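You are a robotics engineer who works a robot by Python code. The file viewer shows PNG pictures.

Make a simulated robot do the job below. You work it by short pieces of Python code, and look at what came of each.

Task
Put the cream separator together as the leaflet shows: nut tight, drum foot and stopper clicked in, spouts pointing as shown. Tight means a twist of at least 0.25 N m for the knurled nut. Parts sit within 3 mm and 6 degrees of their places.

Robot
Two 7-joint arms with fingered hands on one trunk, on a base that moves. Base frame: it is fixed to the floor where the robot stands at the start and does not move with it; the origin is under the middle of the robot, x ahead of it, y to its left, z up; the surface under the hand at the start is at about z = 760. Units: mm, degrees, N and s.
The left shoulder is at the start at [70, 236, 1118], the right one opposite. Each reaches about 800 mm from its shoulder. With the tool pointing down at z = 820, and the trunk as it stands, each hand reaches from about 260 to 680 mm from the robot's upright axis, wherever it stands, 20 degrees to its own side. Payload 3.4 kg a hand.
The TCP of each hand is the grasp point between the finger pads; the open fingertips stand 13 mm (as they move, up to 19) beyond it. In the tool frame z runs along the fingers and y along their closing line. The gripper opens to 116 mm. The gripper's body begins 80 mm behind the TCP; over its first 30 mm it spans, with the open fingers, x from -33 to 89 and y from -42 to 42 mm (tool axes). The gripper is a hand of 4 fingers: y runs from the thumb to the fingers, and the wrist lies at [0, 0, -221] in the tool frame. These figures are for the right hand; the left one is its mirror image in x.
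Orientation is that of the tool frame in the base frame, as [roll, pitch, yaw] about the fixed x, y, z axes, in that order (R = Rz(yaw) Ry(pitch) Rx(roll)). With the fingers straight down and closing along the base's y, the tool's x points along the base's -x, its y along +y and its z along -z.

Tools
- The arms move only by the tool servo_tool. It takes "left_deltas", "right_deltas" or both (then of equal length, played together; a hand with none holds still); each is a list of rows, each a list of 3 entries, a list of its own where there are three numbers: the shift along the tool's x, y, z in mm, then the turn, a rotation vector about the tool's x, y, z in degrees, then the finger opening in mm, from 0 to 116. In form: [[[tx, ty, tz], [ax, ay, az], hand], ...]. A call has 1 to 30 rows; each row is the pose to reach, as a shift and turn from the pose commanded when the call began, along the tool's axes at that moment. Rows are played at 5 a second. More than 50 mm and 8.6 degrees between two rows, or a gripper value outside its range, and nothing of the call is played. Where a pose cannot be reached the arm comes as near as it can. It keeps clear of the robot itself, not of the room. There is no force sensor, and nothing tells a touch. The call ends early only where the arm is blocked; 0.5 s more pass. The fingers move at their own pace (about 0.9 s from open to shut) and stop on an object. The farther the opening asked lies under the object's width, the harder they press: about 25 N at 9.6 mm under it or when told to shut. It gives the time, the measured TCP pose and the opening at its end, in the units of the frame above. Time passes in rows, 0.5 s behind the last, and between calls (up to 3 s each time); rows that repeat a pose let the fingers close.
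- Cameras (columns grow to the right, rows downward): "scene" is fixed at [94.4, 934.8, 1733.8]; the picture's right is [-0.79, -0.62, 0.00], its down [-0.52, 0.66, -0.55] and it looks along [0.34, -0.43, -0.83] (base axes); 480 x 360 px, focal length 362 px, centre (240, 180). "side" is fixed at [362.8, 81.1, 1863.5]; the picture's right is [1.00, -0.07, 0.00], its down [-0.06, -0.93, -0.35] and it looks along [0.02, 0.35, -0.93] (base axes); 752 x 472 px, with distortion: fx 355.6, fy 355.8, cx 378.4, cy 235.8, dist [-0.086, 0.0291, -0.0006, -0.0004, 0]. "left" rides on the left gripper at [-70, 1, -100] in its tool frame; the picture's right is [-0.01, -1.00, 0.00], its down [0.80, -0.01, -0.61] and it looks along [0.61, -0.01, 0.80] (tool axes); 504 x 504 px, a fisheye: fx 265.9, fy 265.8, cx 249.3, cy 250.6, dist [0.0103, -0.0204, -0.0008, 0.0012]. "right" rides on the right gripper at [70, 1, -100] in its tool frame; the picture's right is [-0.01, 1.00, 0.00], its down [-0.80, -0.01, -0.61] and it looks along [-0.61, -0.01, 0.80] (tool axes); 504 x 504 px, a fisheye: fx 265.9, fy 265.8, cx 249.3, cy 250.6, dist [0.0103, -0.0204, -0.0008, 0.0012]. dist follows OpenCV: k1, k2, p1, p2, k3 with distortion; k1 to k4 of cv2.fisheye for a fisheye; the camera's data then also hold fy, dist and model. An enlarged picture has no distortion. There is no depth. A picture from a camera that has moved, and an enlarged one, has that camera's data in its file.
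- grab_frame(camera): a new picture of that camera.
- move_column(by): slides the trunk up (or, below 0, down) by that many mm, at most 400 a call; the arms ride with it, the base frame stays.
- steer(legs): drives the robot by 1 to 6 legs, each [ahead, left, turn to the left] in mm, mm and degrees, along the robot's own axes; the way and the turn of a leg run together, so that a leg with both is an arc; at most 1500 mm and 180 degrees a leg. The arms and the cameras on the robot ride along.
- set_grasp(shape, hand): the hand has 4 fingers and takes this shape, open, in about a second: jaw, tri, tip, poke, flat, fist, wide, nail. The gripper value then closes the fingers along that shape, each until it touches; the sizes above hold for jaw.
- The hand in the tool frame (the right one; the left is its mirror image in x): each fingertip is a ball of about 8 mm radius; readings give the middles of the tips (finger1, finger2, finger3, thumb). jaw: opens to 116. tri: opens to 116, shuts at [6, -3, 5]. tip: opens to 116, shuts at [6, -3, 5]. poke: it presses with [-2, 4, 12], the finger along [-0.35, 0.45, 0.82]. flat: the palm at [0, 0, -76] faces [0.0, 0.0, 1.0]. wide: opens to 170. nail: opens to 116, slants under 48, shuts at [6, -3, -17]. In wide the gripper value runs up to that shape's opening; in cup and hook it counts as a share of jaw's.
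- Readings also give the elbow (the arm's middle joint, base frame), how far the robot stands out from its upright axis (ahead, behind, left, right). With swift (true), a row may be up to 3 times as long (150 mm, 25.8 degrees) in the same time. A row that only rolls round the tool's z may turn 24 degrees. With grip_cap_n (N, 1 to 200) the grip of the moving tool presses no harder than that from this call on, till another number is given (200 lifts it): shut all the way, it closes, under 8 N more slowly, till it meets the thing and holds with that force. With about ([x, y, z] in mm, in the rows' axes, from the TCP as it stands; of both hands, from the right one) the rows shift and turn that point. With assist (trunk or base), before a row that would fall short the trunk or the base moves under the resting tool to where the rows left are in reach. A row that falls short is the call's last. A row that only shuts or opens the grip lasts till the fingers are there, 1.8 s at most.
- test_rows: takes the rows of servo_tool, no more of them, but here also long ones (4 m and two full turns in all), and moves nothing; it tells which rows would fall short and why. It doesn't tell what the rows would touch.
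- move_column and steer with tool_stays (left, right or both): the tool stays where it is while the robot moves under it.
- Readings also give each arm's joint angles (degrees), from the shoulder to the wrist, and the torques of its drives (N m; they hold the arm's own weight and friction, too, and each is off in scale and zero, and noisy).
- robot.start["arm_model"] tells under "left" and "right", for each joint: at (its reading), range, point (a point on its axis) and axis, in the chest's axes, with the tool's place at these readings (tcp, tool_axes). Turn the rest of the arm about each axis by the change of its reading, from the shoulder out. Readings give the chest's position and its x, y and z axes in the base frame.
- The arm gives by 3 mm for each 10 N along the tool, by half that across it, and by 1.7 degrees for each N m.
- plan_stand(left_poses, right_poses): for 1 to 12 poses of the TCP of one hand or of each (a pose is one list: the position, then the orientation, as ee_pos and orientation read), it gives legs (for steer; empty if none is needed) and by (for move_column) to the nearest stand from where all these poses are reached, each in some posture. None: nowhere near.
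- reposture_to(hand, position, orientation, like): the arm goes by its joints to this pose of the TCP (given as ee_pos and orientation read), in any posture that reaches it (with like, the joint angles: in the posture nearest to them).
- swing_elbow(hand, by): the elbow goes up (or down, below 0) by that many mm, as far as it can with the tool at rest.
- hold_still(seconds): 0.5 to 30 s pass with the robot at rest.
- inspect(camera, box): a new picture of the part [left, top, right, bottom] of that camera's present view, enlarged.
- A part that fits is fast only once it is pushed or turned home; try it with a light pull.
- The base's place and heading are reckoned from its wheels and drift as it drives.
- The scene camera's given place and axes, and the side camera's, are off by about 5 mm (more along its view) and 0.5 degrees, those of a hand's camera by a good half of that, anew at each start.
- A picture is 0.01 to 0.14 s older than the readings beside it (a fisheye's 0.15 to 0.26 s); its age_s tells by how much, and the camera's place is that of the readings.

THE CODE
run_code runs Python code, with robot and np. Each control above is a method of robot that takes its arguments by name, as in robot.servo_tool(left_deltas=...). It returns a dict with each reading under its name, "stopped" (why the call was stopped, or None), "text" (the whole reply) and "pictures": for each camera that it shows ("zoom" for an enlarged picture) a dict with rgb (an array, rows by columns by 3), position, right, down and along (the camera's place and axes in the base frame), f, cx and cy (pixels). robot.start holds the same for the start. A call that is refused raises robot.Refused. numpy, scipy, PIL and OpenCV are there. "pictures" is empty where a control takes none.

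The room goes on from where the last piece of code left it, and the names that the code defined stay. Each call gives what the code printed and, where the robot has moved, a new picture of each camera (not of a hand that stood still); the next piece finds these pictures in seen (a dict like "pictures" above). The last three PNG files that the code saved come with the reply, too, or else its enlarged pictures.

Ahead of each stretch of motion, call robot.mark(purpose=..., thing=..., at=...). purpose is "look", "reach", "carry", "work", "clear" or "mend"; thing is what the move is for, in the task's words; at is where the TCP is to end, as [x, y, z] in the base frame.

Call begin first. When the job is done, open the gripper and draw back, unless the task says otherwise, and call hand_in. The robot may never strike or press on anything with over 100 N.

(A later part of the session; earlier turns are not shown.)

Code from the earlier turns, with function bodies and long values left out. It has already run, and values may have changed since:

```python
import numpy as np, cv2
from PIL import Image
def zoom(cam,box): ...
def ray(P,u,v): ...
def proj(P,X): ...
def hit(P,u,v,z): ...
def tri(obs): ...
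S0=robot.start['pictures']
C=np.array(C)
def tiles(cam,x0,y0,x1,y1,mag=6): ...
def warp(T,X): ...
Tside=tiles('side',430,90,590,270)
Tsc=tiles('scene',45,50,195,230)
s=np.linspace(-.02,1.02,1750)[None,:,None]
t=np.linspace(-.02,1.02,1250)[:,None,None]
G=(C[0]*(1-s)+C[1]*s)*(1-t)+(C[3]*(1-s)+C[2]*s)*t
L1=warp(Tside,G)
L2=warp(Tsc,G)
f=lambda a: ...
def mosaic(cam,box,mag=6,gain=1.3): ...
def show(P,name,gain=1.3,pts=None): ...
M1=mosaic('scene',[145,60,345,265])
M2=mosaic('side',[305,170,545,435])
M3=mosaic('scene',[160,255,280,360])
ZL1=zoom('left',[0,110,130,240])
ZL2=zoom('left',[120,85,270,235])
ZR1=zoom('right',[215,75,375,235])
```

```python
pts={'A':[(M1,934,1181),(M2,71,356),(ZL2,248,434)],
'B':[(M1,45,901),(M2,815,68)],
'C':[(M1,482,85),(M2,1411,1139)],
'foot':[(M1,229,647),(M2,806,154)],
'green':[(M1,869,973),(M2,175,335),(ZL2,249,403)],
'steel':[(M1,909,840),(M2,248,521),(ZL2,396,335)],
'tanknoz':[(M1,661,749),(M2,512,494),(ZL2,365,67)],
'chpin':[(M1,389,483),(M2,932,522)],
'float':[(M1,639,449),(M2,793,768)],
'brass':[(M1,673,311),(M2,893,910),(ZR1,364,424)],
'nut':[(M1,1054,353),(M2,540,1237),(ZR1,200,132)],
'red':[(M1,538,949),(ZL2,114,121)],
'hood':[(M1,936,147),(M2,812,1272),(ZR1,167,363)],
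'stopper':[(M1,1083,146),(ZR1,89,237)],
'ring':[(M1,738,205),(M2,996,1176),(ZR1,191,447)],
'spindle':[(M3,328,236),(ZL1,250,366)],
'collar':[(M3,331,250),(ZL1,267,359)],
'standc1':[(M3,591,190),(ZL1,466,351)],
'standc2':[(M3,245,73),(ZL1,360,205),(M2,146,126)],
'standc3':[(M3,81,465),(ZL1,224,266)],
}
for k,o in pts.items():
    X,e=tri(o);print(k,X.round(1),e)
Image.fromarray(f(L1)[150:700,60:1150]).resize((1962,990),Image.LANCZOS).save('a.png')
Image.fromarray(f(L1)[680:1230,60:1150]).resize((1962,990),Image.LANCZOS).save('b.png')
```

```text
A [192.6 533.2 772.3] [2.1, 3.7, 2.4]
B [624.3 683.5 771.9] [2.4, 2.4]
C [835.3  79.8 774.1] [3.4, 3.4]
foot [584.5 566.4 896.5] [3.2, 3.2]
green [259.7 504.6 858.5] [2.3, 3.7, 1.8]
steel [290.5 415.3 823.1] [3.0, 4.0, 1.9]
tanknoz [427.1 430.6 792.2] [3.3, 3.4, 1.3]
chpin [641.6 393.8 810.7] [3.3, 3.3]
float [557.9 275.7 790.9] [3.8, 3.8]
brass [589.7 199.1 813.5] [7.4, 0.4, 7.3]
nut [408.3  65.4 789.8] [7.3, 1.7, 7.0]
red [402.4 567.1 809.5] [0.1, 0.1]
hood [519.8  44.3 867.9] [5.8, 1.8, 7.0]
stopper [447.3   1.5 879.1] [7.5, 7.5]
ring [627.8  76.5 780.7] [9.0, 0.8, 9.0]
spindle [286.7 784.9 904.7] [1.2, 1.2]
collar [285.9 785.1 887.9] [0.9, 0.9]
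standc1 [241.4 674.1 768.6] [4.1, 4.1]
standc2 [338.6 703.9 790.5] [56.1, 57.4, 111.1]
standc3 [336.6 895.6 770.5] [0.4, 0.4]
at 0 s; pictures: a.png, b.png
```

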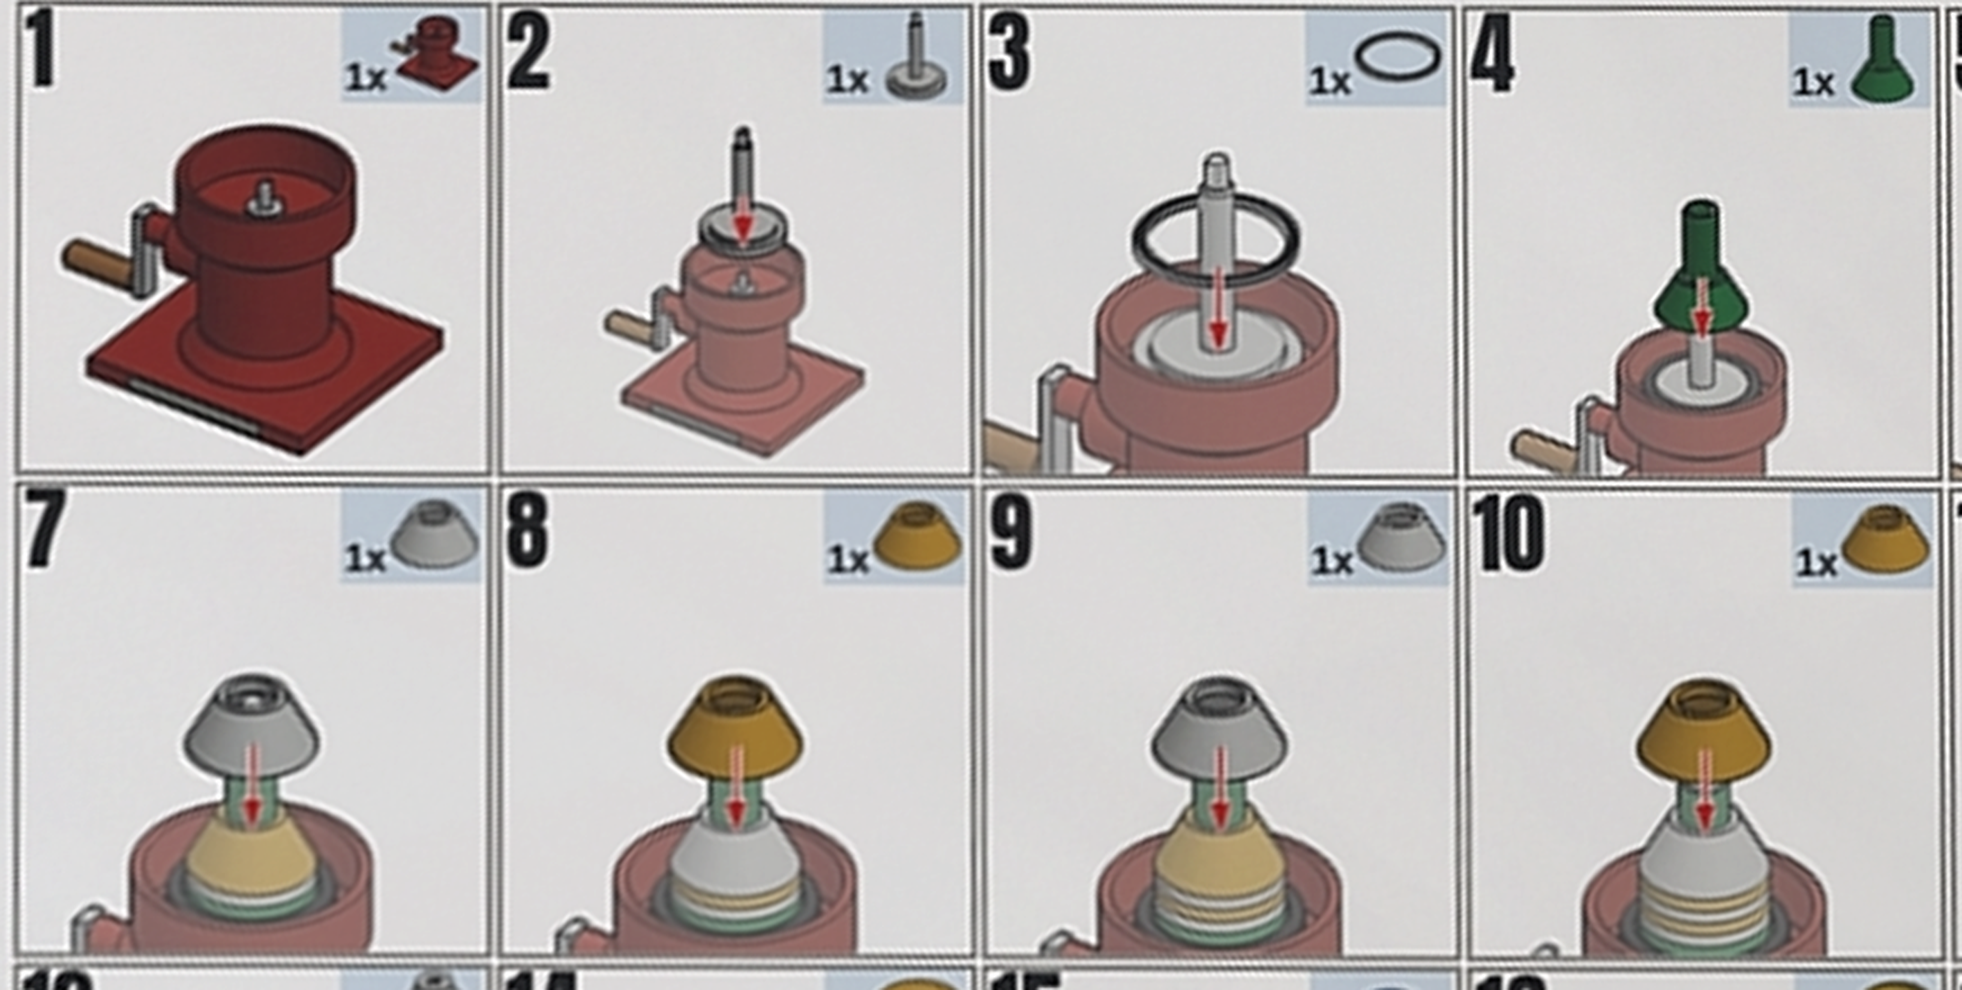

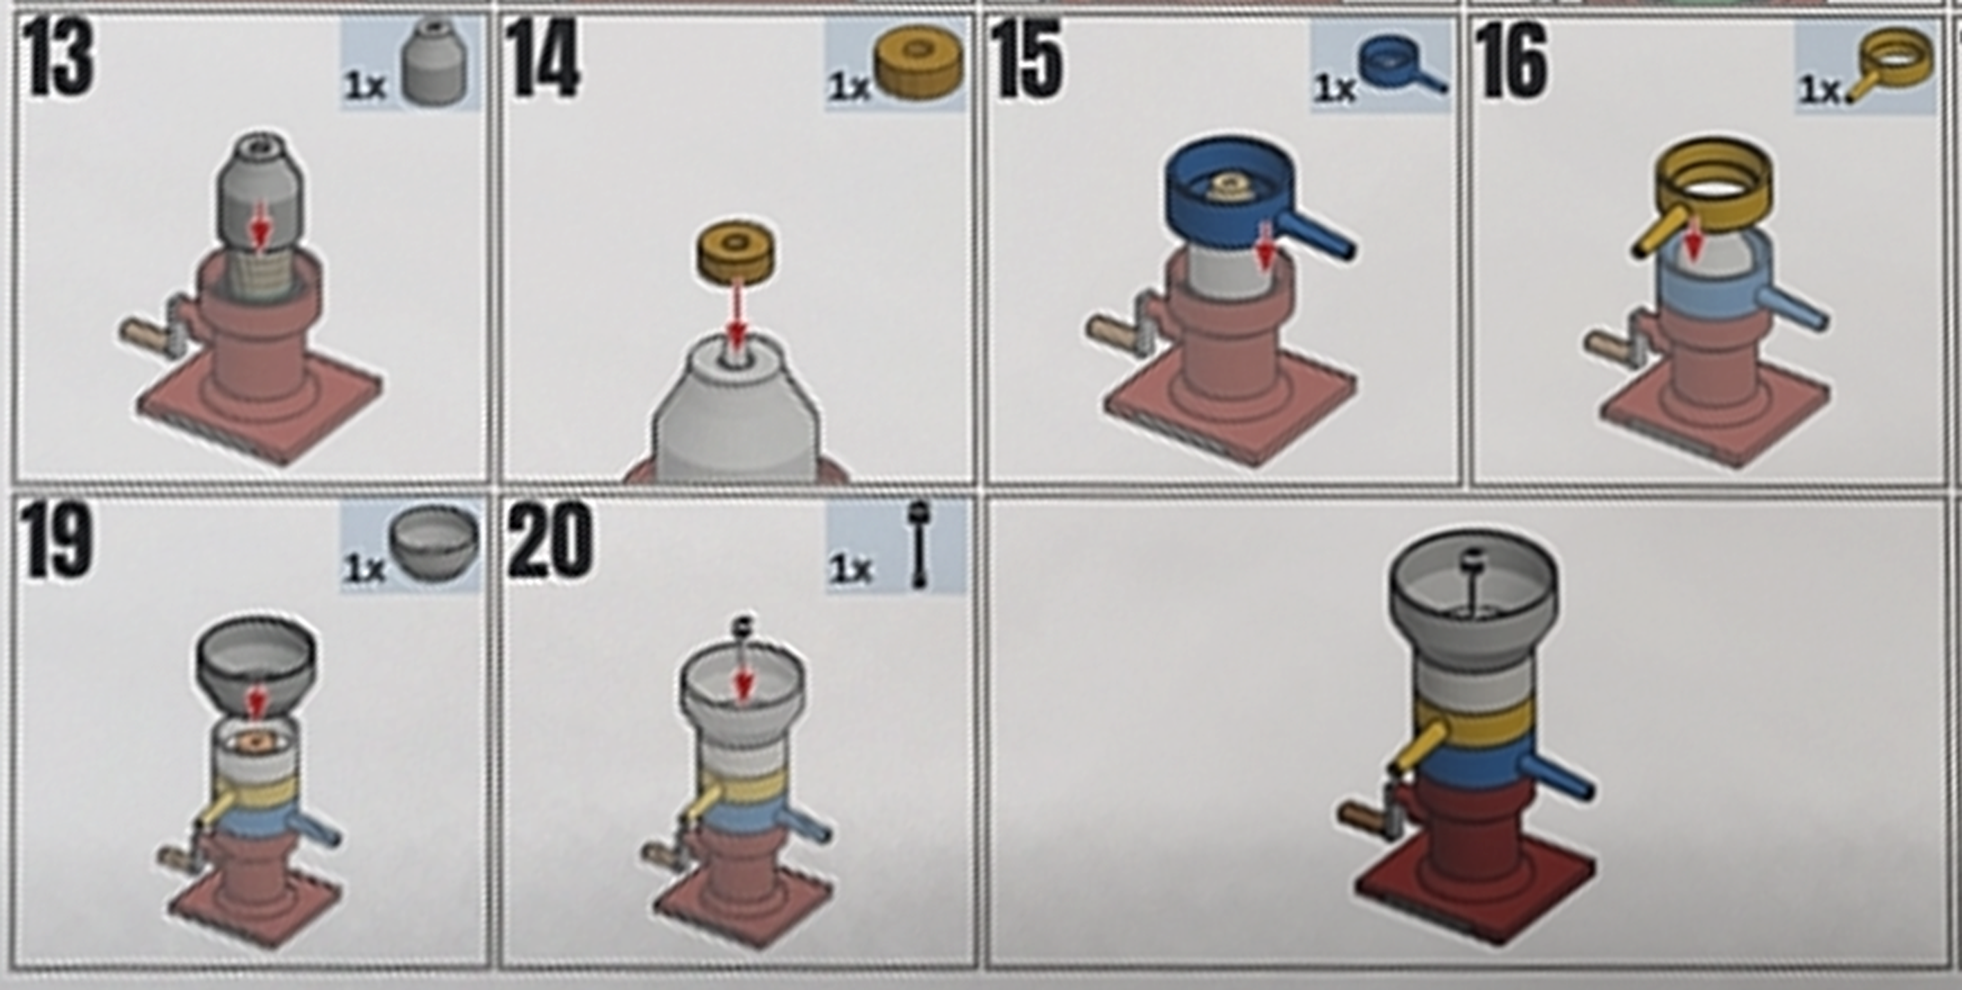

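```python
def vcam(cam,target,fov=30,size=1000,B=None):
    # virtual pinhole view towards target, stitched from 6x enlargements of the present view
    if B is None: B=robot.grab_frame(camera=cam)['pictures'][cam]
    o=np.array(B['position'],float);a=np.array(target,float)-o;a/=np.linalg.norm(a)
    d=np.array(B['down'])-a*(a@B['down']);d/=np.linalg.norm(d);r=np.cross(d,a)
    f=size/2/np.tan(np.radians(fov/2))
    P=dict(position=o,right=r,down=d,along=a,f=f,cx=size/2,cy=size/2,cam=cam,base=np.array([B['right'],B['down'],B['along']],float).T)
    u,v=np.meshgrid(np.arange(size),np.arange(size))
    X=o+1000*(((u-size/2)/f)[...,None]*r+((v-size/2)/f)[...,None]*d+a)
    uv=proj(B,X[::20,::20].reshape(-1,3));H,W=B['rgb'].shape[:2]
    x0,y0=np.maximum(uv.min(0)-5,0);x1,y1=np.minimum(uv.max(0)+8,[W,H])
    mag=float(np.clip(f/B['f']*1.15,1.5,6))
    x0=min(x0,W-W/mag-1);y0=min(y0,H-H/mag-1)
    T=tiles(cam,x0,y0,x1,y1,mag)
    P['rgb']=warp(T,X);return P
V1=vcam('left',[470,520,790],50,1200);show(V1,'a.png')
V2=vcam('left',[520,150,790],50,1200);show(V2,'b.png')
V3=vcam('right',[560,150,790],55,1200);show(V3,'c.png')
```

```text
at 0 s; pictures: a.png, b.png, c.png
```

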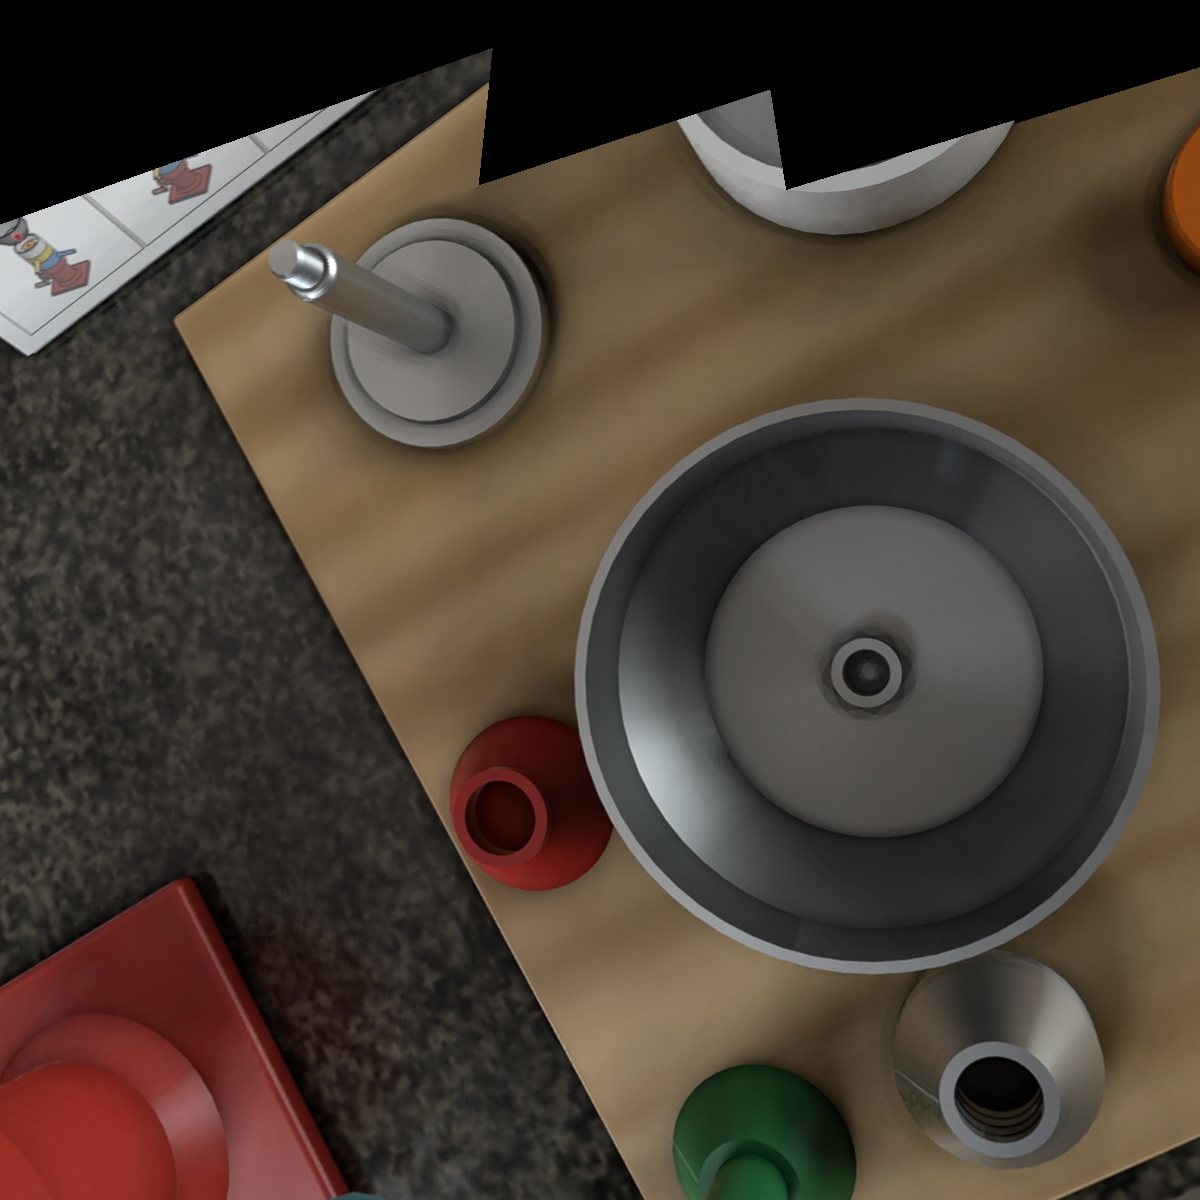

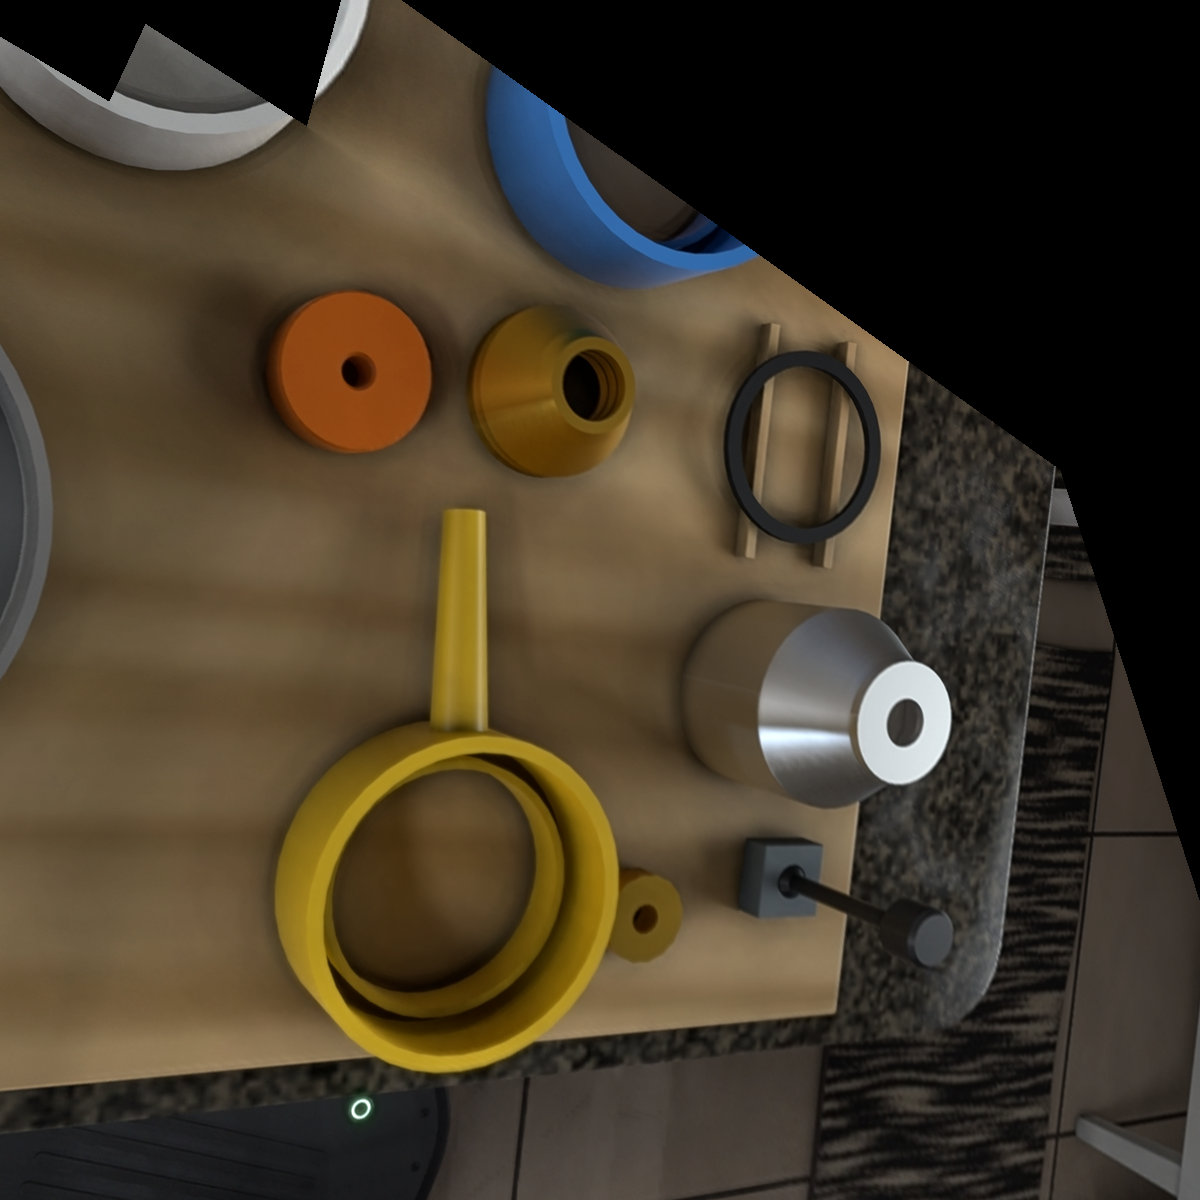

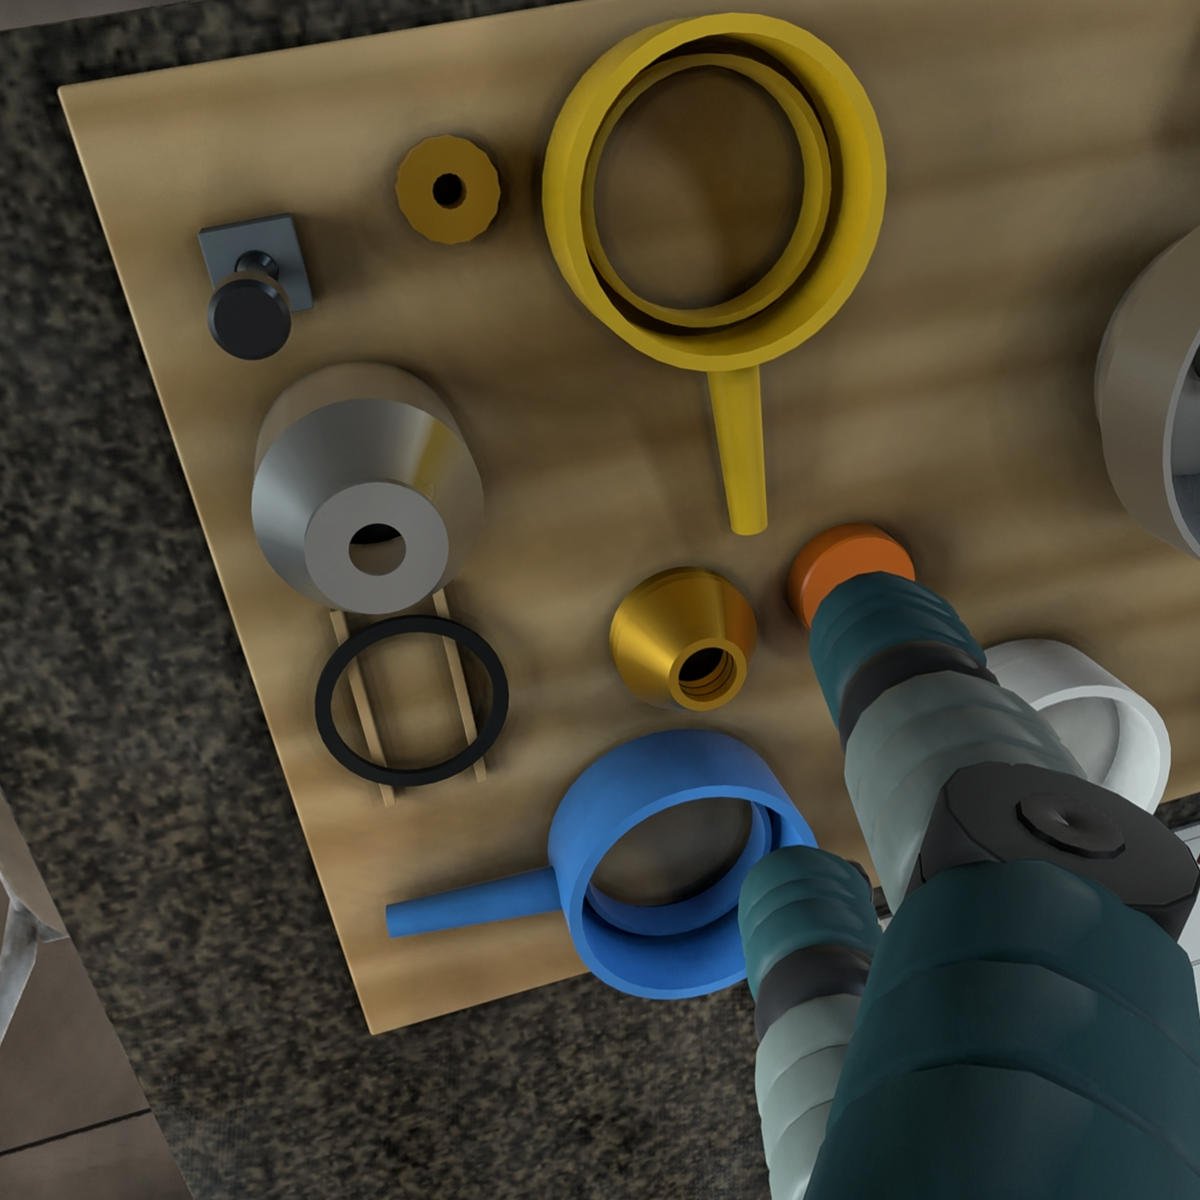

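```python
from scipy.spatial.transform import Rotation as Rot
from scipy.optimize import least_squares
from scipy.ndimage import map_coordinates, gaussian_filter
def tag(P,cam):
    P['cam']=cam; P.setdefault('base',np.array([P['right'],P['down'],P['along']],float).T); return P
for P,c in[(M1,'scene'),(M3,'scene'),(M2,'side'),(ZL1,'left'),(ZL2,'left'),(ZR1,'right')]: tag(P,c)
CAL={c:np.zeros(6) for c in('scene','side','left','right')}
def cor(P,cal=None):
    c=(cal or CAL)[P['cam']];B=P['base'];Q=dict(P)
    Rw=Rot.from_rotvec(B@np.radians(c[3:])).as_matrix()
    Q['position']=np.array(P['position'])+B@c[:3]
    for k in('right','down','along'):Q[k]=Rw@np.array(P[k])
    return Q
V4=vcam('left',[286,785,850],35,900);show(V4,'a.png')
V5=vcam('side',[286,785,850],14,700);show(V5,'b.png')
pts['standc2']=[(M3,245,73),(ZL1,360,205),(V1,185,878)]
pts['standc1']=[(M3,591,190),(M2,146,128)]
pts['D']=[(M1,1177,248),(M2,541,1560),(V2,836,1013),(V3,58,88)]
pts['B']+=[(V1,174,319)];pts['C']+=[(V3,372,1034)]
pts['foot']+=[(V1,286,260)];pts['steel']+=[(V1,999,1099)];pts['tanknoz']+=[(V1,867,672)];pts['red']+=[(V1,500,817)]
pts['float']+=[(V2,359,371)];pts['brass']+=[(V2,592,385),(V3,707,674)];pts['nut']+=[(V2,645,918),(V3,448,189)]
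pts['hood']+=[(V2,905,722),(V3,377,548)];pts['stopper']+=[(V2,928,938),(V3,250,319)];pts['ring']+=[(V2,804,446),(V3,412,701)]
names=list(pts);cams=list(CAL)
X0=np.array([tri(pts[k])[0] for k in names])
def res(x):
    cal={c:x[6*i:6*i+6] for i,c in enumerate(cams)};X=x[24:].reshape(-1,3);r=[]
    for i,k in enumerate(names):
        for P,u,v in pts[k]:
            Q=cor(P,cal);d=np.linalg.norm(X[i]-Q['position'])
            r+=list((proj(Q,X[i])[0]-[u,v])*d/P['f']/0.5)
    for c in cams:
        s=np.array([4,4,7,.4,.4,.4]) if c in('scene','side') else np.array([2,2,3,.25,.25,.25])
        r+=list(cal[c]/s)
    zz=[X[names.index(k)][2] for k in'ABCD'];r+=list((zz-np.mean(zz))/.3)
    return np.array(r)
so=least_squares(res,np.r_[np.zeros(24),X0.ravel()],loss='soft_l1')
for i,c in enumerate(cams):CAL[c]=so.x[6*i:6*i+6];print(c,CAL[c].round(2))
W={}
for k in names:
    W[k],e=tri([(cor(P),u,v) for P,u,v in pts[k]]);print(k,W[k].round(1),e)
```

```text
scene [-3.53  0.51 -0.06 -0.39  0.44  0.4 ]
side [ 0.49  2.07  5.51  0.23 -0.14  0.41]
left [ 0.1   3.22  3.    0.05 -0.06 -0.14]
right [-0.05  1.62  1.54 -0.02  0.3  -0.02]
A [187.4 537.3 767.9] [0.1, 0.3, 0.2]
B [620.8 685.1 767.8] [0.2, 0.2, 0.1]
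C [826.1  80.3 768.4] [0.7, 0.4, 0.4]
foot [580.8 567.7 892. ] [0.5, 0.5, 0.0]
green [254.9 507.9 854.4] [0.1, 0.6, 0.6]
steel [285.1 418.1 818.3] [0.5, 0.2, 0.3, 0.4]
tanknoz [422.3 433.  786.7] [0.2, 0.2, 0.2, 0.3]
chpin [635.9 395.1 805.6] [0.1, 0.1]
float [551.3 277.6 785.5] [0.4, 0.4, 0.3]
brass [585.  201.2 811.1] [0.5, 0.3, 0.3, 0.7, 0.5]
nut [404.1  67.8 782. ] [0.1, 0.3, 0.1, 0.3, 0.4]
red [396.6 569.6 804.3] [0.6, 1.0, 0.4]
hood [515.3  46.7 864.7] [2.3, 0.9, 0.6, 0.6, 0.5]
stopper [443.1   1.8 871.6] [0.4, 0.7, 0.7, 0.4]
ring [622.4  78.8 778.3] [1.3, 0.0, 1.3, 0.7, 0.8]
spindle [281.7 788.3 902.9] [0.4, 0.4]
collar [280.9 788.6 886. ] [0.1, 0.1]
standc1 [232.  676.5 766.2] [0.2, 0.2]
standc2 [389.  730.  767.1] [0.1, 1.0, 1.0]
standc3 [331.9 899.1 769. ] [0.2, 0.2]
D [392.8 -67.3 768.1] [0.3, 0.2, 0.2, 0.1]
at 0 s; pictures: a.png, b.png
```

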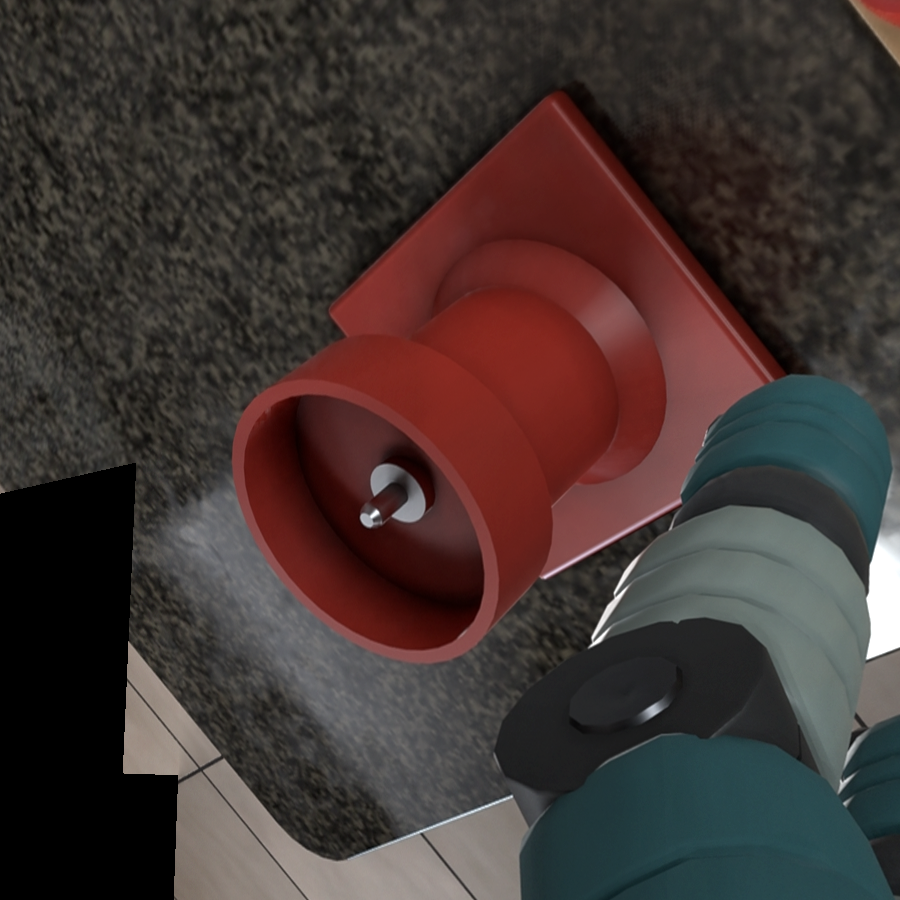

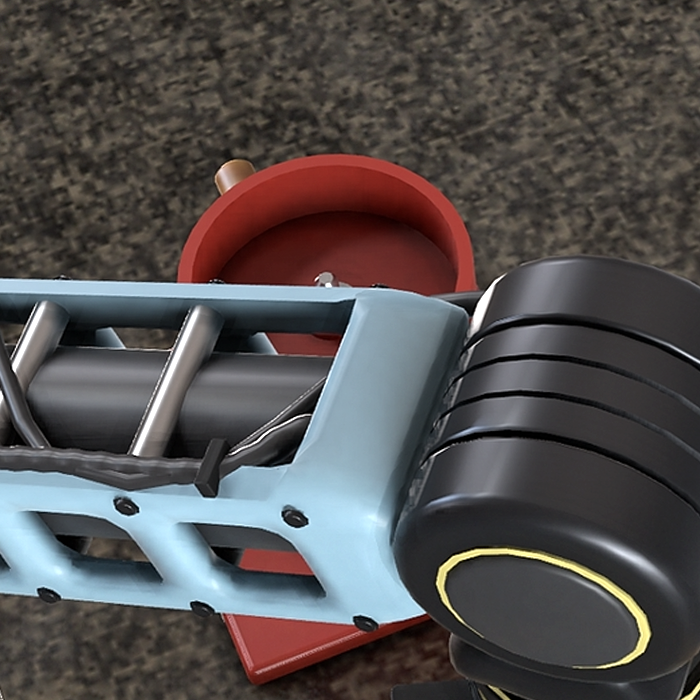

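```python
def basis(n):
    n=np.array(n,float);n/=np.linalg.norm(n);a=np.array([1.,0,0])-n*n[0];a/=np.linalg.norm(a);return a,np.cross(n,a),n
def circ(c,r,n=(0,0,1),N=180):
    a,b,n=basis(n);t=np.linspace(0,2*np.pi,N,endpoint=False)
    return np.array(c,float)+r*(np.cos(t)[:,None]*a+np.sin(t)[:,None]*b)
def rays(Q,uv):
    d=((uv[:,0]-Q['cx'])/Q['f'])[:,None]*Q['right']+((uv[:,1]-Q['cy'])/Q['f'])[:,None]*Q['down']+Q['along']
    return d/np.linalg.norm(d,axis=1)[:,None]
def edges(P,c,r,span,n=(0,0,1),N=120,mask=None,thr=4):
    Q=cor(P)
    if '_g' not in P: P['_g']=np.stack([gaussian_filter(np.sqrt(P['rgb'][...,k].astype(float)+4)*16,1.0) for k in range(3)],-1)
    g=P['_g'];a,b,n=basis(n);t=np.linspace(0,2*np.pi,N,endpoint=False)
    s=np.linspace(-span,span,41);e=np.cos(t)[:,None]*a+np.sin(t)[:,None]*b
    X=np.array(c)+(r+s)[None,:,None]*e[:,None,:]
    uv=proj(Q,X.reshape(-1,3));I=np.stack([map_coordinates(g[...,k],[uv[:,1],uv[:,0]],order=1,mode='nearest') for k in range(3)],-1).reshape(N,41,3)
    uv=uv.reshape(N,41,2);st=np.linalg.norm(uv[:,1]-uv[:,0],axis=1)
    G=np.linalg.norm(np.gradient(I,axis=1),axis=2)/st[:,None];G=gaussian_filter(G,(0,1))
    j=G.argmax(1);ok=(j>0)&(j<40)&(G.max(1)>thr)
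    if mask is not None: ok&=mask(e)
    return uv[np.arange(N),j][ok]
def cres(Q,uv,c,r,n=(0,0,1)):
    n=np.array(n,float);n/=np.linalg.norm(n);d=rays(Q,uv);o=Q['position']
    X=o+d*(((np.array(c)-o)@n)/(d@n))[:,None];return np.linalg.norm(X-c,axis=1)-r
def fitc(views,c,r,fix='',spans=(2,1.2,.8),n=(0,0,1),masks=None,thr=4,vb=True,name=''):
    x=np.r_[c,r].astype(float);fr=[i for i,k in enumerate('xyzr') if k not in fix]
    for sp in spans:
        E=[edges(P,x[:3],x[3],sp,n,mask=None if masks is None else masks[i],thr=thr) for i,P in enumerate(views)];Qs=[cor(P) for P in views]
        def rs(y):
            z=x.copy();z[fr]=y;return np.concatenate([cres(Q,e,z[:3],z[3],n) for Q,e in zip(Qs,E)])
        x[fr]=least_squares(rs,x[fr],loss='cauchy',f_scale=.25).x
    if vb: print(name,x.round(1),[(len(e),round(float(np.median(np.abs(cres(Q,e,x[:3],x[3],n)))),2)) for Q,e in zip(Qs,E) if len(e)])
    return x
def ov(P,name,cs,gain=1.3,crop=None,sc=1):
    im=np.clip(P['rgb'].astype(float)*gain,0,255).astype(np.uint8).copy();Q=cor(P)
    if sc!=1: im=cv2.resize(im,None,fx=sc,fy=sc,interpolation=cv2.INTER_CUBIC)
    for x in cs:
        X=circ(x[:3],x[3],x[4:7] if len(x)>4 else (0,0,1),N=int(max(16,x[3]*2))) if len(x)>3 else np.array([x])
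        for u,v in proj(Q,X):
            if 0<=u*sc<im.shape[1] and 0<=v*sc<im.shape[0]: cv2.circle(im,(int(round(u*sc+(sc-1)/2)),int(round(v*sc+(sc-1)/2))),1,(255,0,255),-1)
    if crop is not None: im=im[int(crop[1]*sc):int(crop[3]*sc),int(crop[0]*sc):int(crop[2]*sc)]
    if name: Image.fromarray(im).save(name)
    return im
def rz(P,u,v,c):
    # closest approach of a pixel's ray to the upright axis through c: radius and height (for outline points)
    Q=cor(P);d=ray(Q,u,v);o=Q['position'];t=((np.array(c[:2])-o[:2])@d[:2])/(d[:2]@d[:2]);X=o+t*d
    return round(float(np.linalg.norm(X[:2]-c[:2])),1),round(float(X[2]),1)
def rad(P,u,v,c):
    X=hit(cor(P),u,v,c[2]);return round(float(np.linalg.norm(X[:2]-np.array(c[:2]))),1)
# rim centres
for k,o in {'blue':[(M1,508,228),(M2,1122,860)],'yel':[(M1,996,433),(M2,495,1024),(V2,463,901),(V3,726,192)],'ch':[(M1,388,463),(M2,941,512)],'tank':[(M1,667,683),(M2,515,452),(V1,867,685)],'stand':[(M3,328,238),(V4,366,514)]}.items():
    W[k],e=tri([(cor(P),u,v) for P,u,v in o]);print(k,W[k].round(1),e)
print(rad(M2,1252,860,W['blue']),rad(M2,626,1024,W['yel']),rad(M2,1063,512,W['ch']),rad(M2,686,452,W['tank']),rad(M3,492,238,W['stand']),rad(M3,475,238,W['stand']))
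print('steel',rad(V1,1059,1099,W['steel']),rad(V1,1044,1099,W['steel']),'green',rad(M2,199,335,W['green']),rad(M2,192,335,W['green']),'red',rad(V1,548,817,W['red']),rad(V1,535,817,W['red']))
print('nut',rad(V3,501,189,W['nut']),rad(V3,465,189,W['nut']),'hood',rad(V3,449,548,W['hood']),rad(V3,406,548,W['hood']),'stop',rad(V3,290,319,W['stopper']),'ring',rad(V3,509,701,W['ring']),rad(V3,495,701,W['ring']))
print('float',rad(V2,432,371,W['float']),rad(V2,376,371,W['float']),'noz',rad(V1,902,672,W['tanknoz']),rad(V1,891,672,W['tanknoz']))
```

```text
blue [695.5 215.2 822.1] [0.2, 0.2]
yel [389.2 164.6 809. ] [1.1, 1.7, 1.4, 2.0]
ch [636.3 394.7 822.4] [0.6, 0.6]
tank [421.6 431.9 848.7] [1.2, 2.4, 3.3]
stand [281.9 788.9 901.9] [0.9, 0.9]
62.4 63.1 62.5 86.1 63.0 56.5
steel 18.1 13.6 green 12.0 8.4 red 18.2 13.3
nut 19.5 6.0 hood 24.6 9.9 stop 11.8 ring 43.4 36.9
float 28.6 6.8 noz 11.8 8.1
at 0 s; pictures: none, as the robot has not moved
```

```python
K={}
def F(name,views,c,r,**k): K[name]=fitc(views,c,r,name=name,**k)
F('stand_o',[M3,V4,V5],W['stand'],63,spans=(3,1.5,.8));F('stand_i',[M3,V4,V5],K['stand_o'][:3],56.5)
F('collar',[M3,V4],W['collar'],13)
F('blue_o',[M1,M2,V2,V3],W['blue'],62.5);F('blue_i',[M1,M2,V2,V3],K['blue_o'][:3],56.5)
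F('yel_o',[M1,M2,V2,V3],W['yel'],62.5,spans=(3,1.5,.8));F('yel_i',[M1,M2,V2,V3],K['yel_o'][:3],56.5)
F('ch_o',[M1,M2],W['ch'],62.5);F('ch_i',[M1,M2],K['ch_o'][:3],56.5)
F('tank_o',[M1,M2,V1],W['tank'],86,spans=(3,1.5,.8));F('tank_i',[M1,M2,V1],K['tank_o'][:3],83)
F('noz_o',[M1,M2,V1],W['tanknoz'],11.8);F('noz_i',[M1,M2,V1],K['noz_o'][:3],8)
F('steel_o',[M1,M2,V1],W['steel'],18);F('steel_i',[M1,M2,V1],K['steel_o'][:3],13.6)
F('brass_o',[M1,M2,V2,V3],W['brass'],18);F('brass_i',[M1,M2,V2,V3],K['brass_o'][:3],13.6)
F('red_o',[M1,V1],W['red'],18);F('red_i',[M1,V1],K['red_o'][:3],13.6)
F('green_o',[M1,M2,ZL2],W['green'],12);F('green_i',[M1,M2,ZL2],K['green_o'][:3],8.6)
F('ring_o',[M1,M2,V2,V3],W['ring'],43.4);F('ring_i',[M1,M2,V2,V3],K['ring_o'][:3],36.9)
F('nut_o',[M1,M2,V2,V3],W['nut'],19.5);F('nut_i',[M1,M2,V2,V3],K['nut_o'][:3],6)
F('hood_o',[V2,V3],W['hood'],24.6);F('hood_i',[V2,V3],K['hood_o'][:3],9.9)
F('float_o',[M1,M2,V2],W['float'],28.6);F('float_i',[M1,M2,V2],K['float_o'][:3],6.8)
F('stop_o',[M1,V2,V3],W['stopper'],11.8)
for k,o in {'f1':[(M1,256,766),(M2,778,240),(V1,431,331)]}.items():
    W[k],e=tri([(cor(P),u,v) for P,u,v in o]);print(k,W[k].round(1),e)
print(rad(V1,514,331,W['f1']),rad(V1,542,331,W['f1']-[0,0,5]))
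F('foot_boss',[M1,M2,V1],W['f1'],35,spans=(3,1.5,.8))
F('foot_o',[M1,M2,V1],K['foot_boss'][:3]-[0,0,4],44,spans=(3,1.5,.8))
ov(M1,'a.png',K.values());ov(V1,'b.png',K.values())
```

```text
stand_o [282.3 787.5 905.4  62.1] [(89, 0.09), (37, 0.33), (24, 0.47)]
stand_i [282.5 787.4 904.6  56. ] [(120, 0.06), (33, 0.24), (27, 0.52)]
collar [281.5 788.2 883.8  13.1] [(120, 0.06), (106, 0.14)]
blue_o [695.3 215.7 824.2  61.9] [(118, 0.1), (116, 0.07), (36, 0.08), (60, 0.41)]
blue_i [695.3 215.8 824.3  55.8] [(120, 0.11), (106, 0.09), (35, 0.1), (64, 0.44)]
yel_o [390.2 165.2 814.   62. ] [(106, 0.25), (105, 0.14), (103, 0.23), (100, 0.25)]
yel_i [390.2 165.2 814.   55.8] [(113, 0.33), (88, 0.15), (119, 0.2), (102, 0.24)]
ch_o [636.2 395.1 824.3  61.9] [(119, 0.12), (110, 0.07)]
ch_i [636.1 395.1 824.4  55.9] [(120, 0.08), (104, 0.08)]
tank_o [422.1 433.4 853.2  85. ] [(120, 0.13), (106, 0.12), (120, 0.11)]
tank_i [422.1 433.4 853.2  81.4] [(119, 0.11), (101, 0.09), (120, 0.09)]
noz_o [422.1 433.5 786.2  12. ] [(120, 0.19), (103, 0.08), (120, 0.11)]
noz_i [422.2 433.5 786.3   8.1] [(120, 0.18), (120, 0.06), (120, 0.15)]
steel_o [284.8 418.3 817.9  18.1] [(112, 0.35), (118, 0.07), (115, 0.28)]
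steel_i [284.8 418.3 817.8  13.4] [(118, 0.33), (120, 0.09), (120, 0.31)]
brass_o [584.8 201.  810.9  18.1] [(112, 0.11), (111, 0.1), (101, 0.12), (104, 0.43)]
brass_i [584.8 200.9 810.9  13.4] [(119, 0.1), (116, 0.13), (120, 0.04), (108, 0.44)]
red_o [396.2 570.5 803.4  18.1] [(88, 0.14), (106, 0.14)]
red_i [396.2 570.4 803.6  13.5] [(116, 0.15), (116, 0.1)]
green_o [254.3 508.6 853.7  12.1] [(86, 0.18), (76, 0.35), (87, 0.18)]
green_i [254.2 508.3 853.2   9.4] [(120, 0.22), (120, 0.15), (112, 0.35)]
ring_o [622.2  78.7 779.5  43.1] [(77, 0.26), (119, 0.18), (108, 0.2), (105, 0.41)]
ring_i [622.4  78.7 779.7  36.1] [(75, 0.2), (95, 0.2), (116, 0.1), (80, 0.35)]
nut_o [404.2  67.9 781.9  18.8] [(81, 0.24), (120, 0.15), (94, 0.16), (116, 0.26)]
nut_i [404.2  67.9 781.9   6.1] [(115, 0.27), (120, 0.11), (120, 0.16), (113, 0.19)]
hood_o [515.8  46.9 865.3  24.2] [(120, 0.14), (116, 0.24)]
hood_i [515.8  47.  865.4   9.4] [(120, 0.2), (120, 0.16)]
float_o [551.3 277.9 786.1  28.1] [(114, 0.16), (91, 0.25), (108, 0.11)]
float_i [551.5 277.5 785.7   6.5] [(114, 0.23), (74, 0.25), (118, 0.15)]
stop_o [442.8   1.7 872.2  12. ] [(68, 0.49), (108, 0.14), (120, 0.04)]
f1 [580.9 567.9 786. ] [0.2, 1.4, 1.5]
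35.1 44.4
foot_boss [581.5 568.3 782.7  34.5] [(107, 0.12), (105, 0.13), (109, 0.11)]
foot_o [581.5 568.3 778.7  44. ] [(112, 0.12), (116, 0.12), (111, 0.11)]
at 0 s; pictures: a.png, b.png
```

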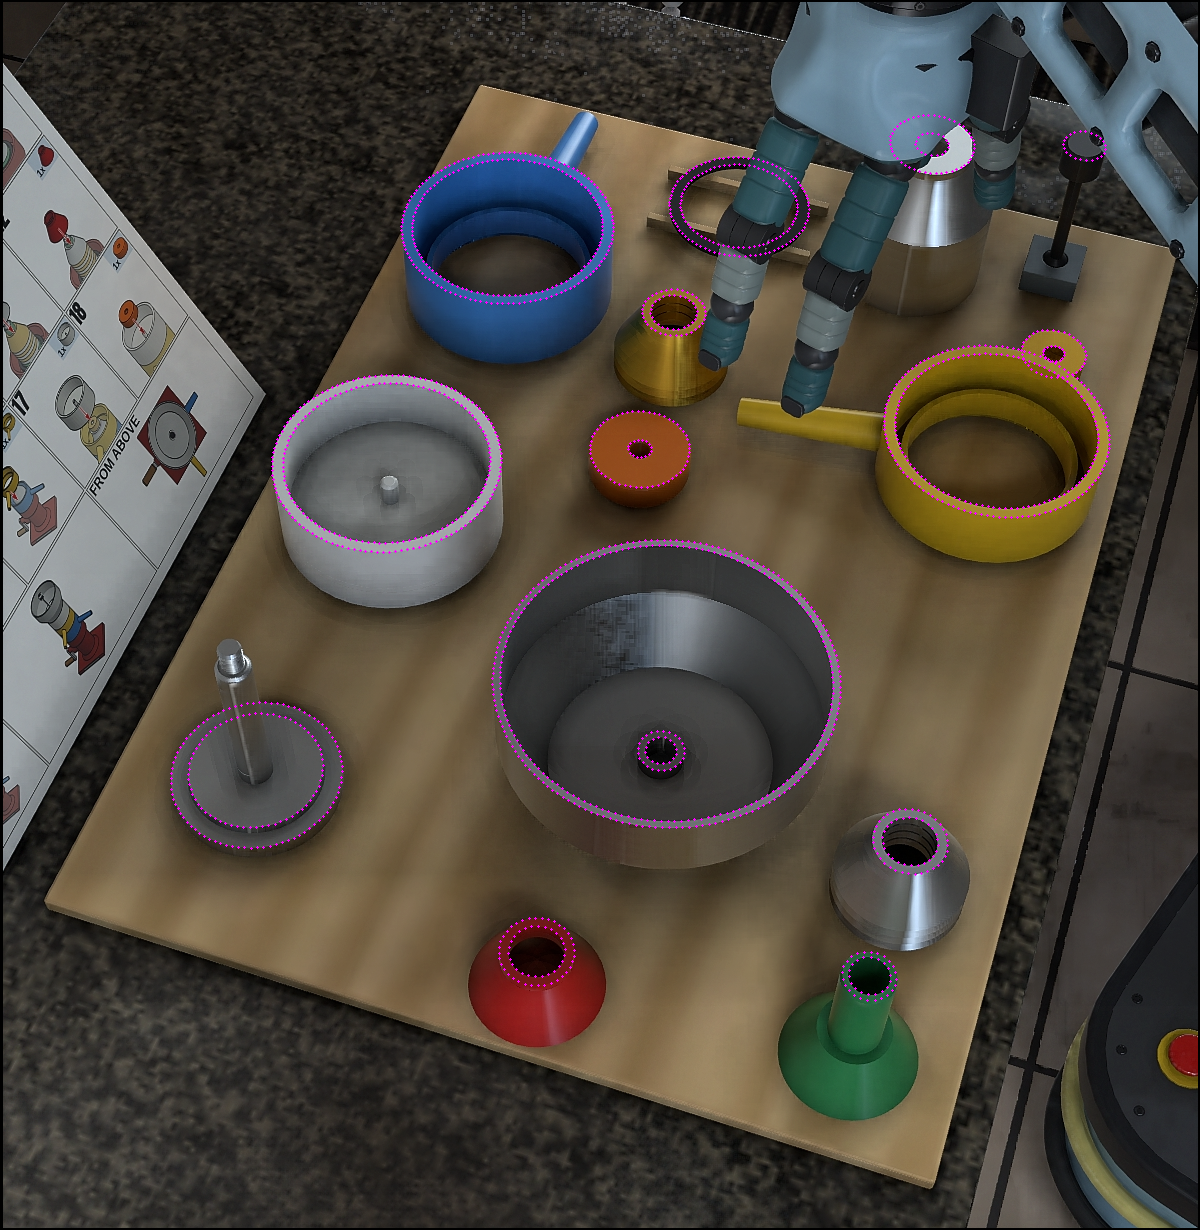

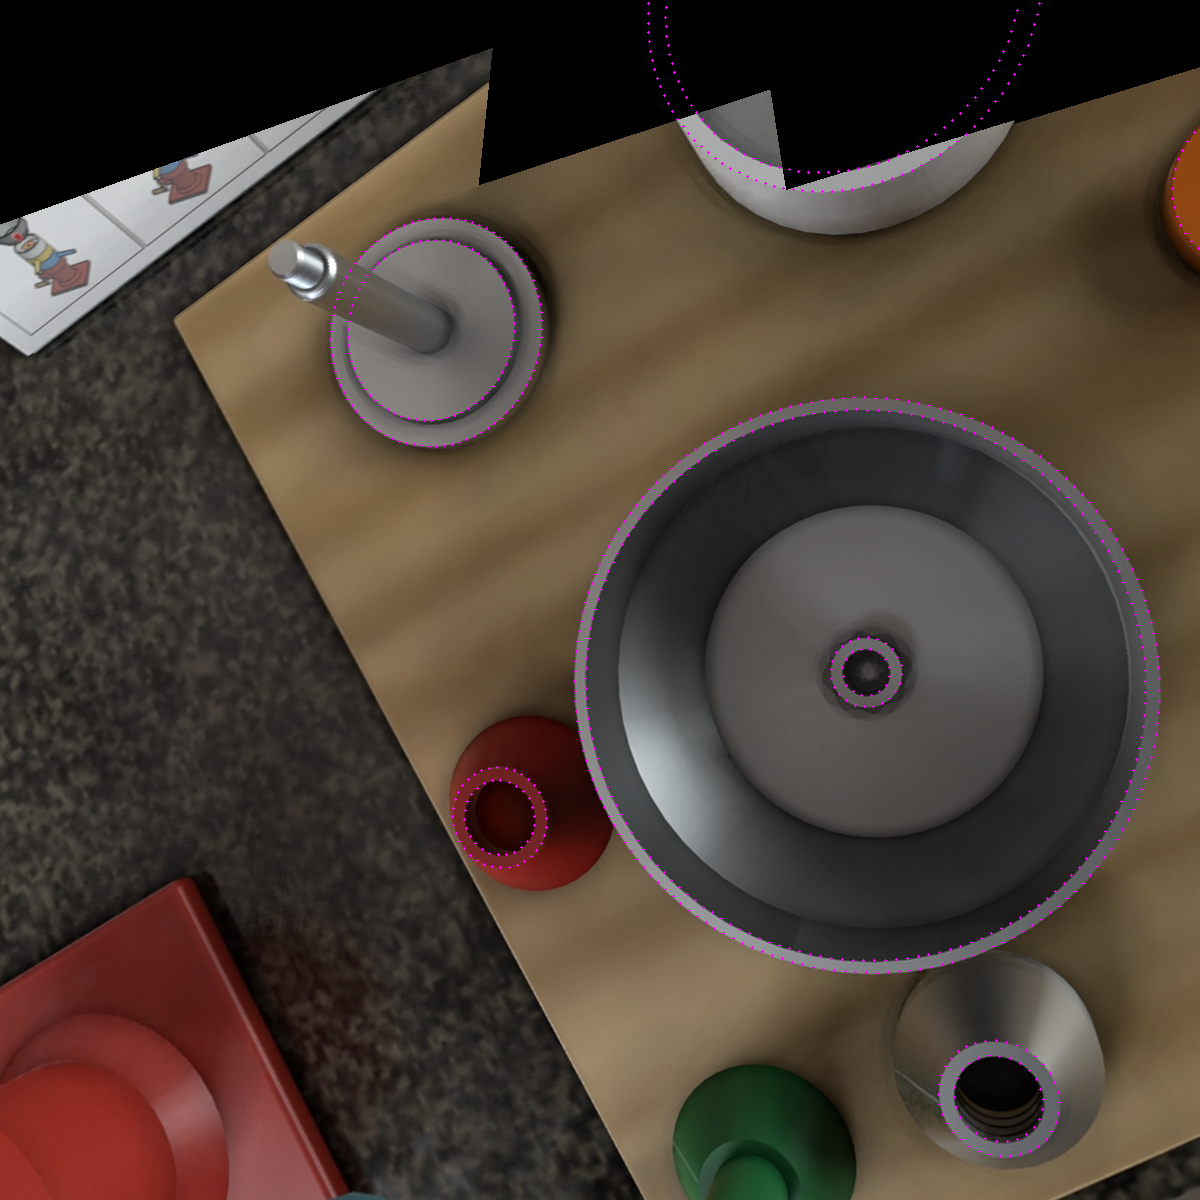

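```python
A1=vcam('scene',[285,418,795],6,600);A2=vcam('scene',[585,201,790],5,600);A3=vcam('scene',[396,570,785],6,600)
A4=vcam('left',[585,201,790],11,600);A5=vcam('left',[443,2,825],14,600);A6=vcam('left',[581,568,830],18,600)
def grid(Ps,name,n=3,gain=1.4):
    ims=[np.clip(P['rgb'].astype(float)*gain,0,255).astype(np.uint8) if isinstance(P,dict) else P for P in Ps]
    while len(ims)%n: ims.append(np.zeros_like(ims[0]))
    Image.fromarray(np.vstack([np.hstack(ims[i:i+n]) for i in range(0,len(ims),n)])).save(name)
grid([A1,A2,A3,A4,A5,A6],'a.png')
B1=mosaic('scene',[290,0,480,360],4);tag(B1,'scene');show(B1,'b.png',1.6)
B2=mosaic('side',[40,20,460,472],3);tag(B2,'side');show(B2,'c.png',1.4)
print(tri([(cor(M1),1183,1055),(cor(M2),127,1177)]))
```

```text
(array([138.97625892, 123.68454406, 246.04507274]), [3.5, 3.5])
at 0 s; pictures: a.png, b.png, c.png
```

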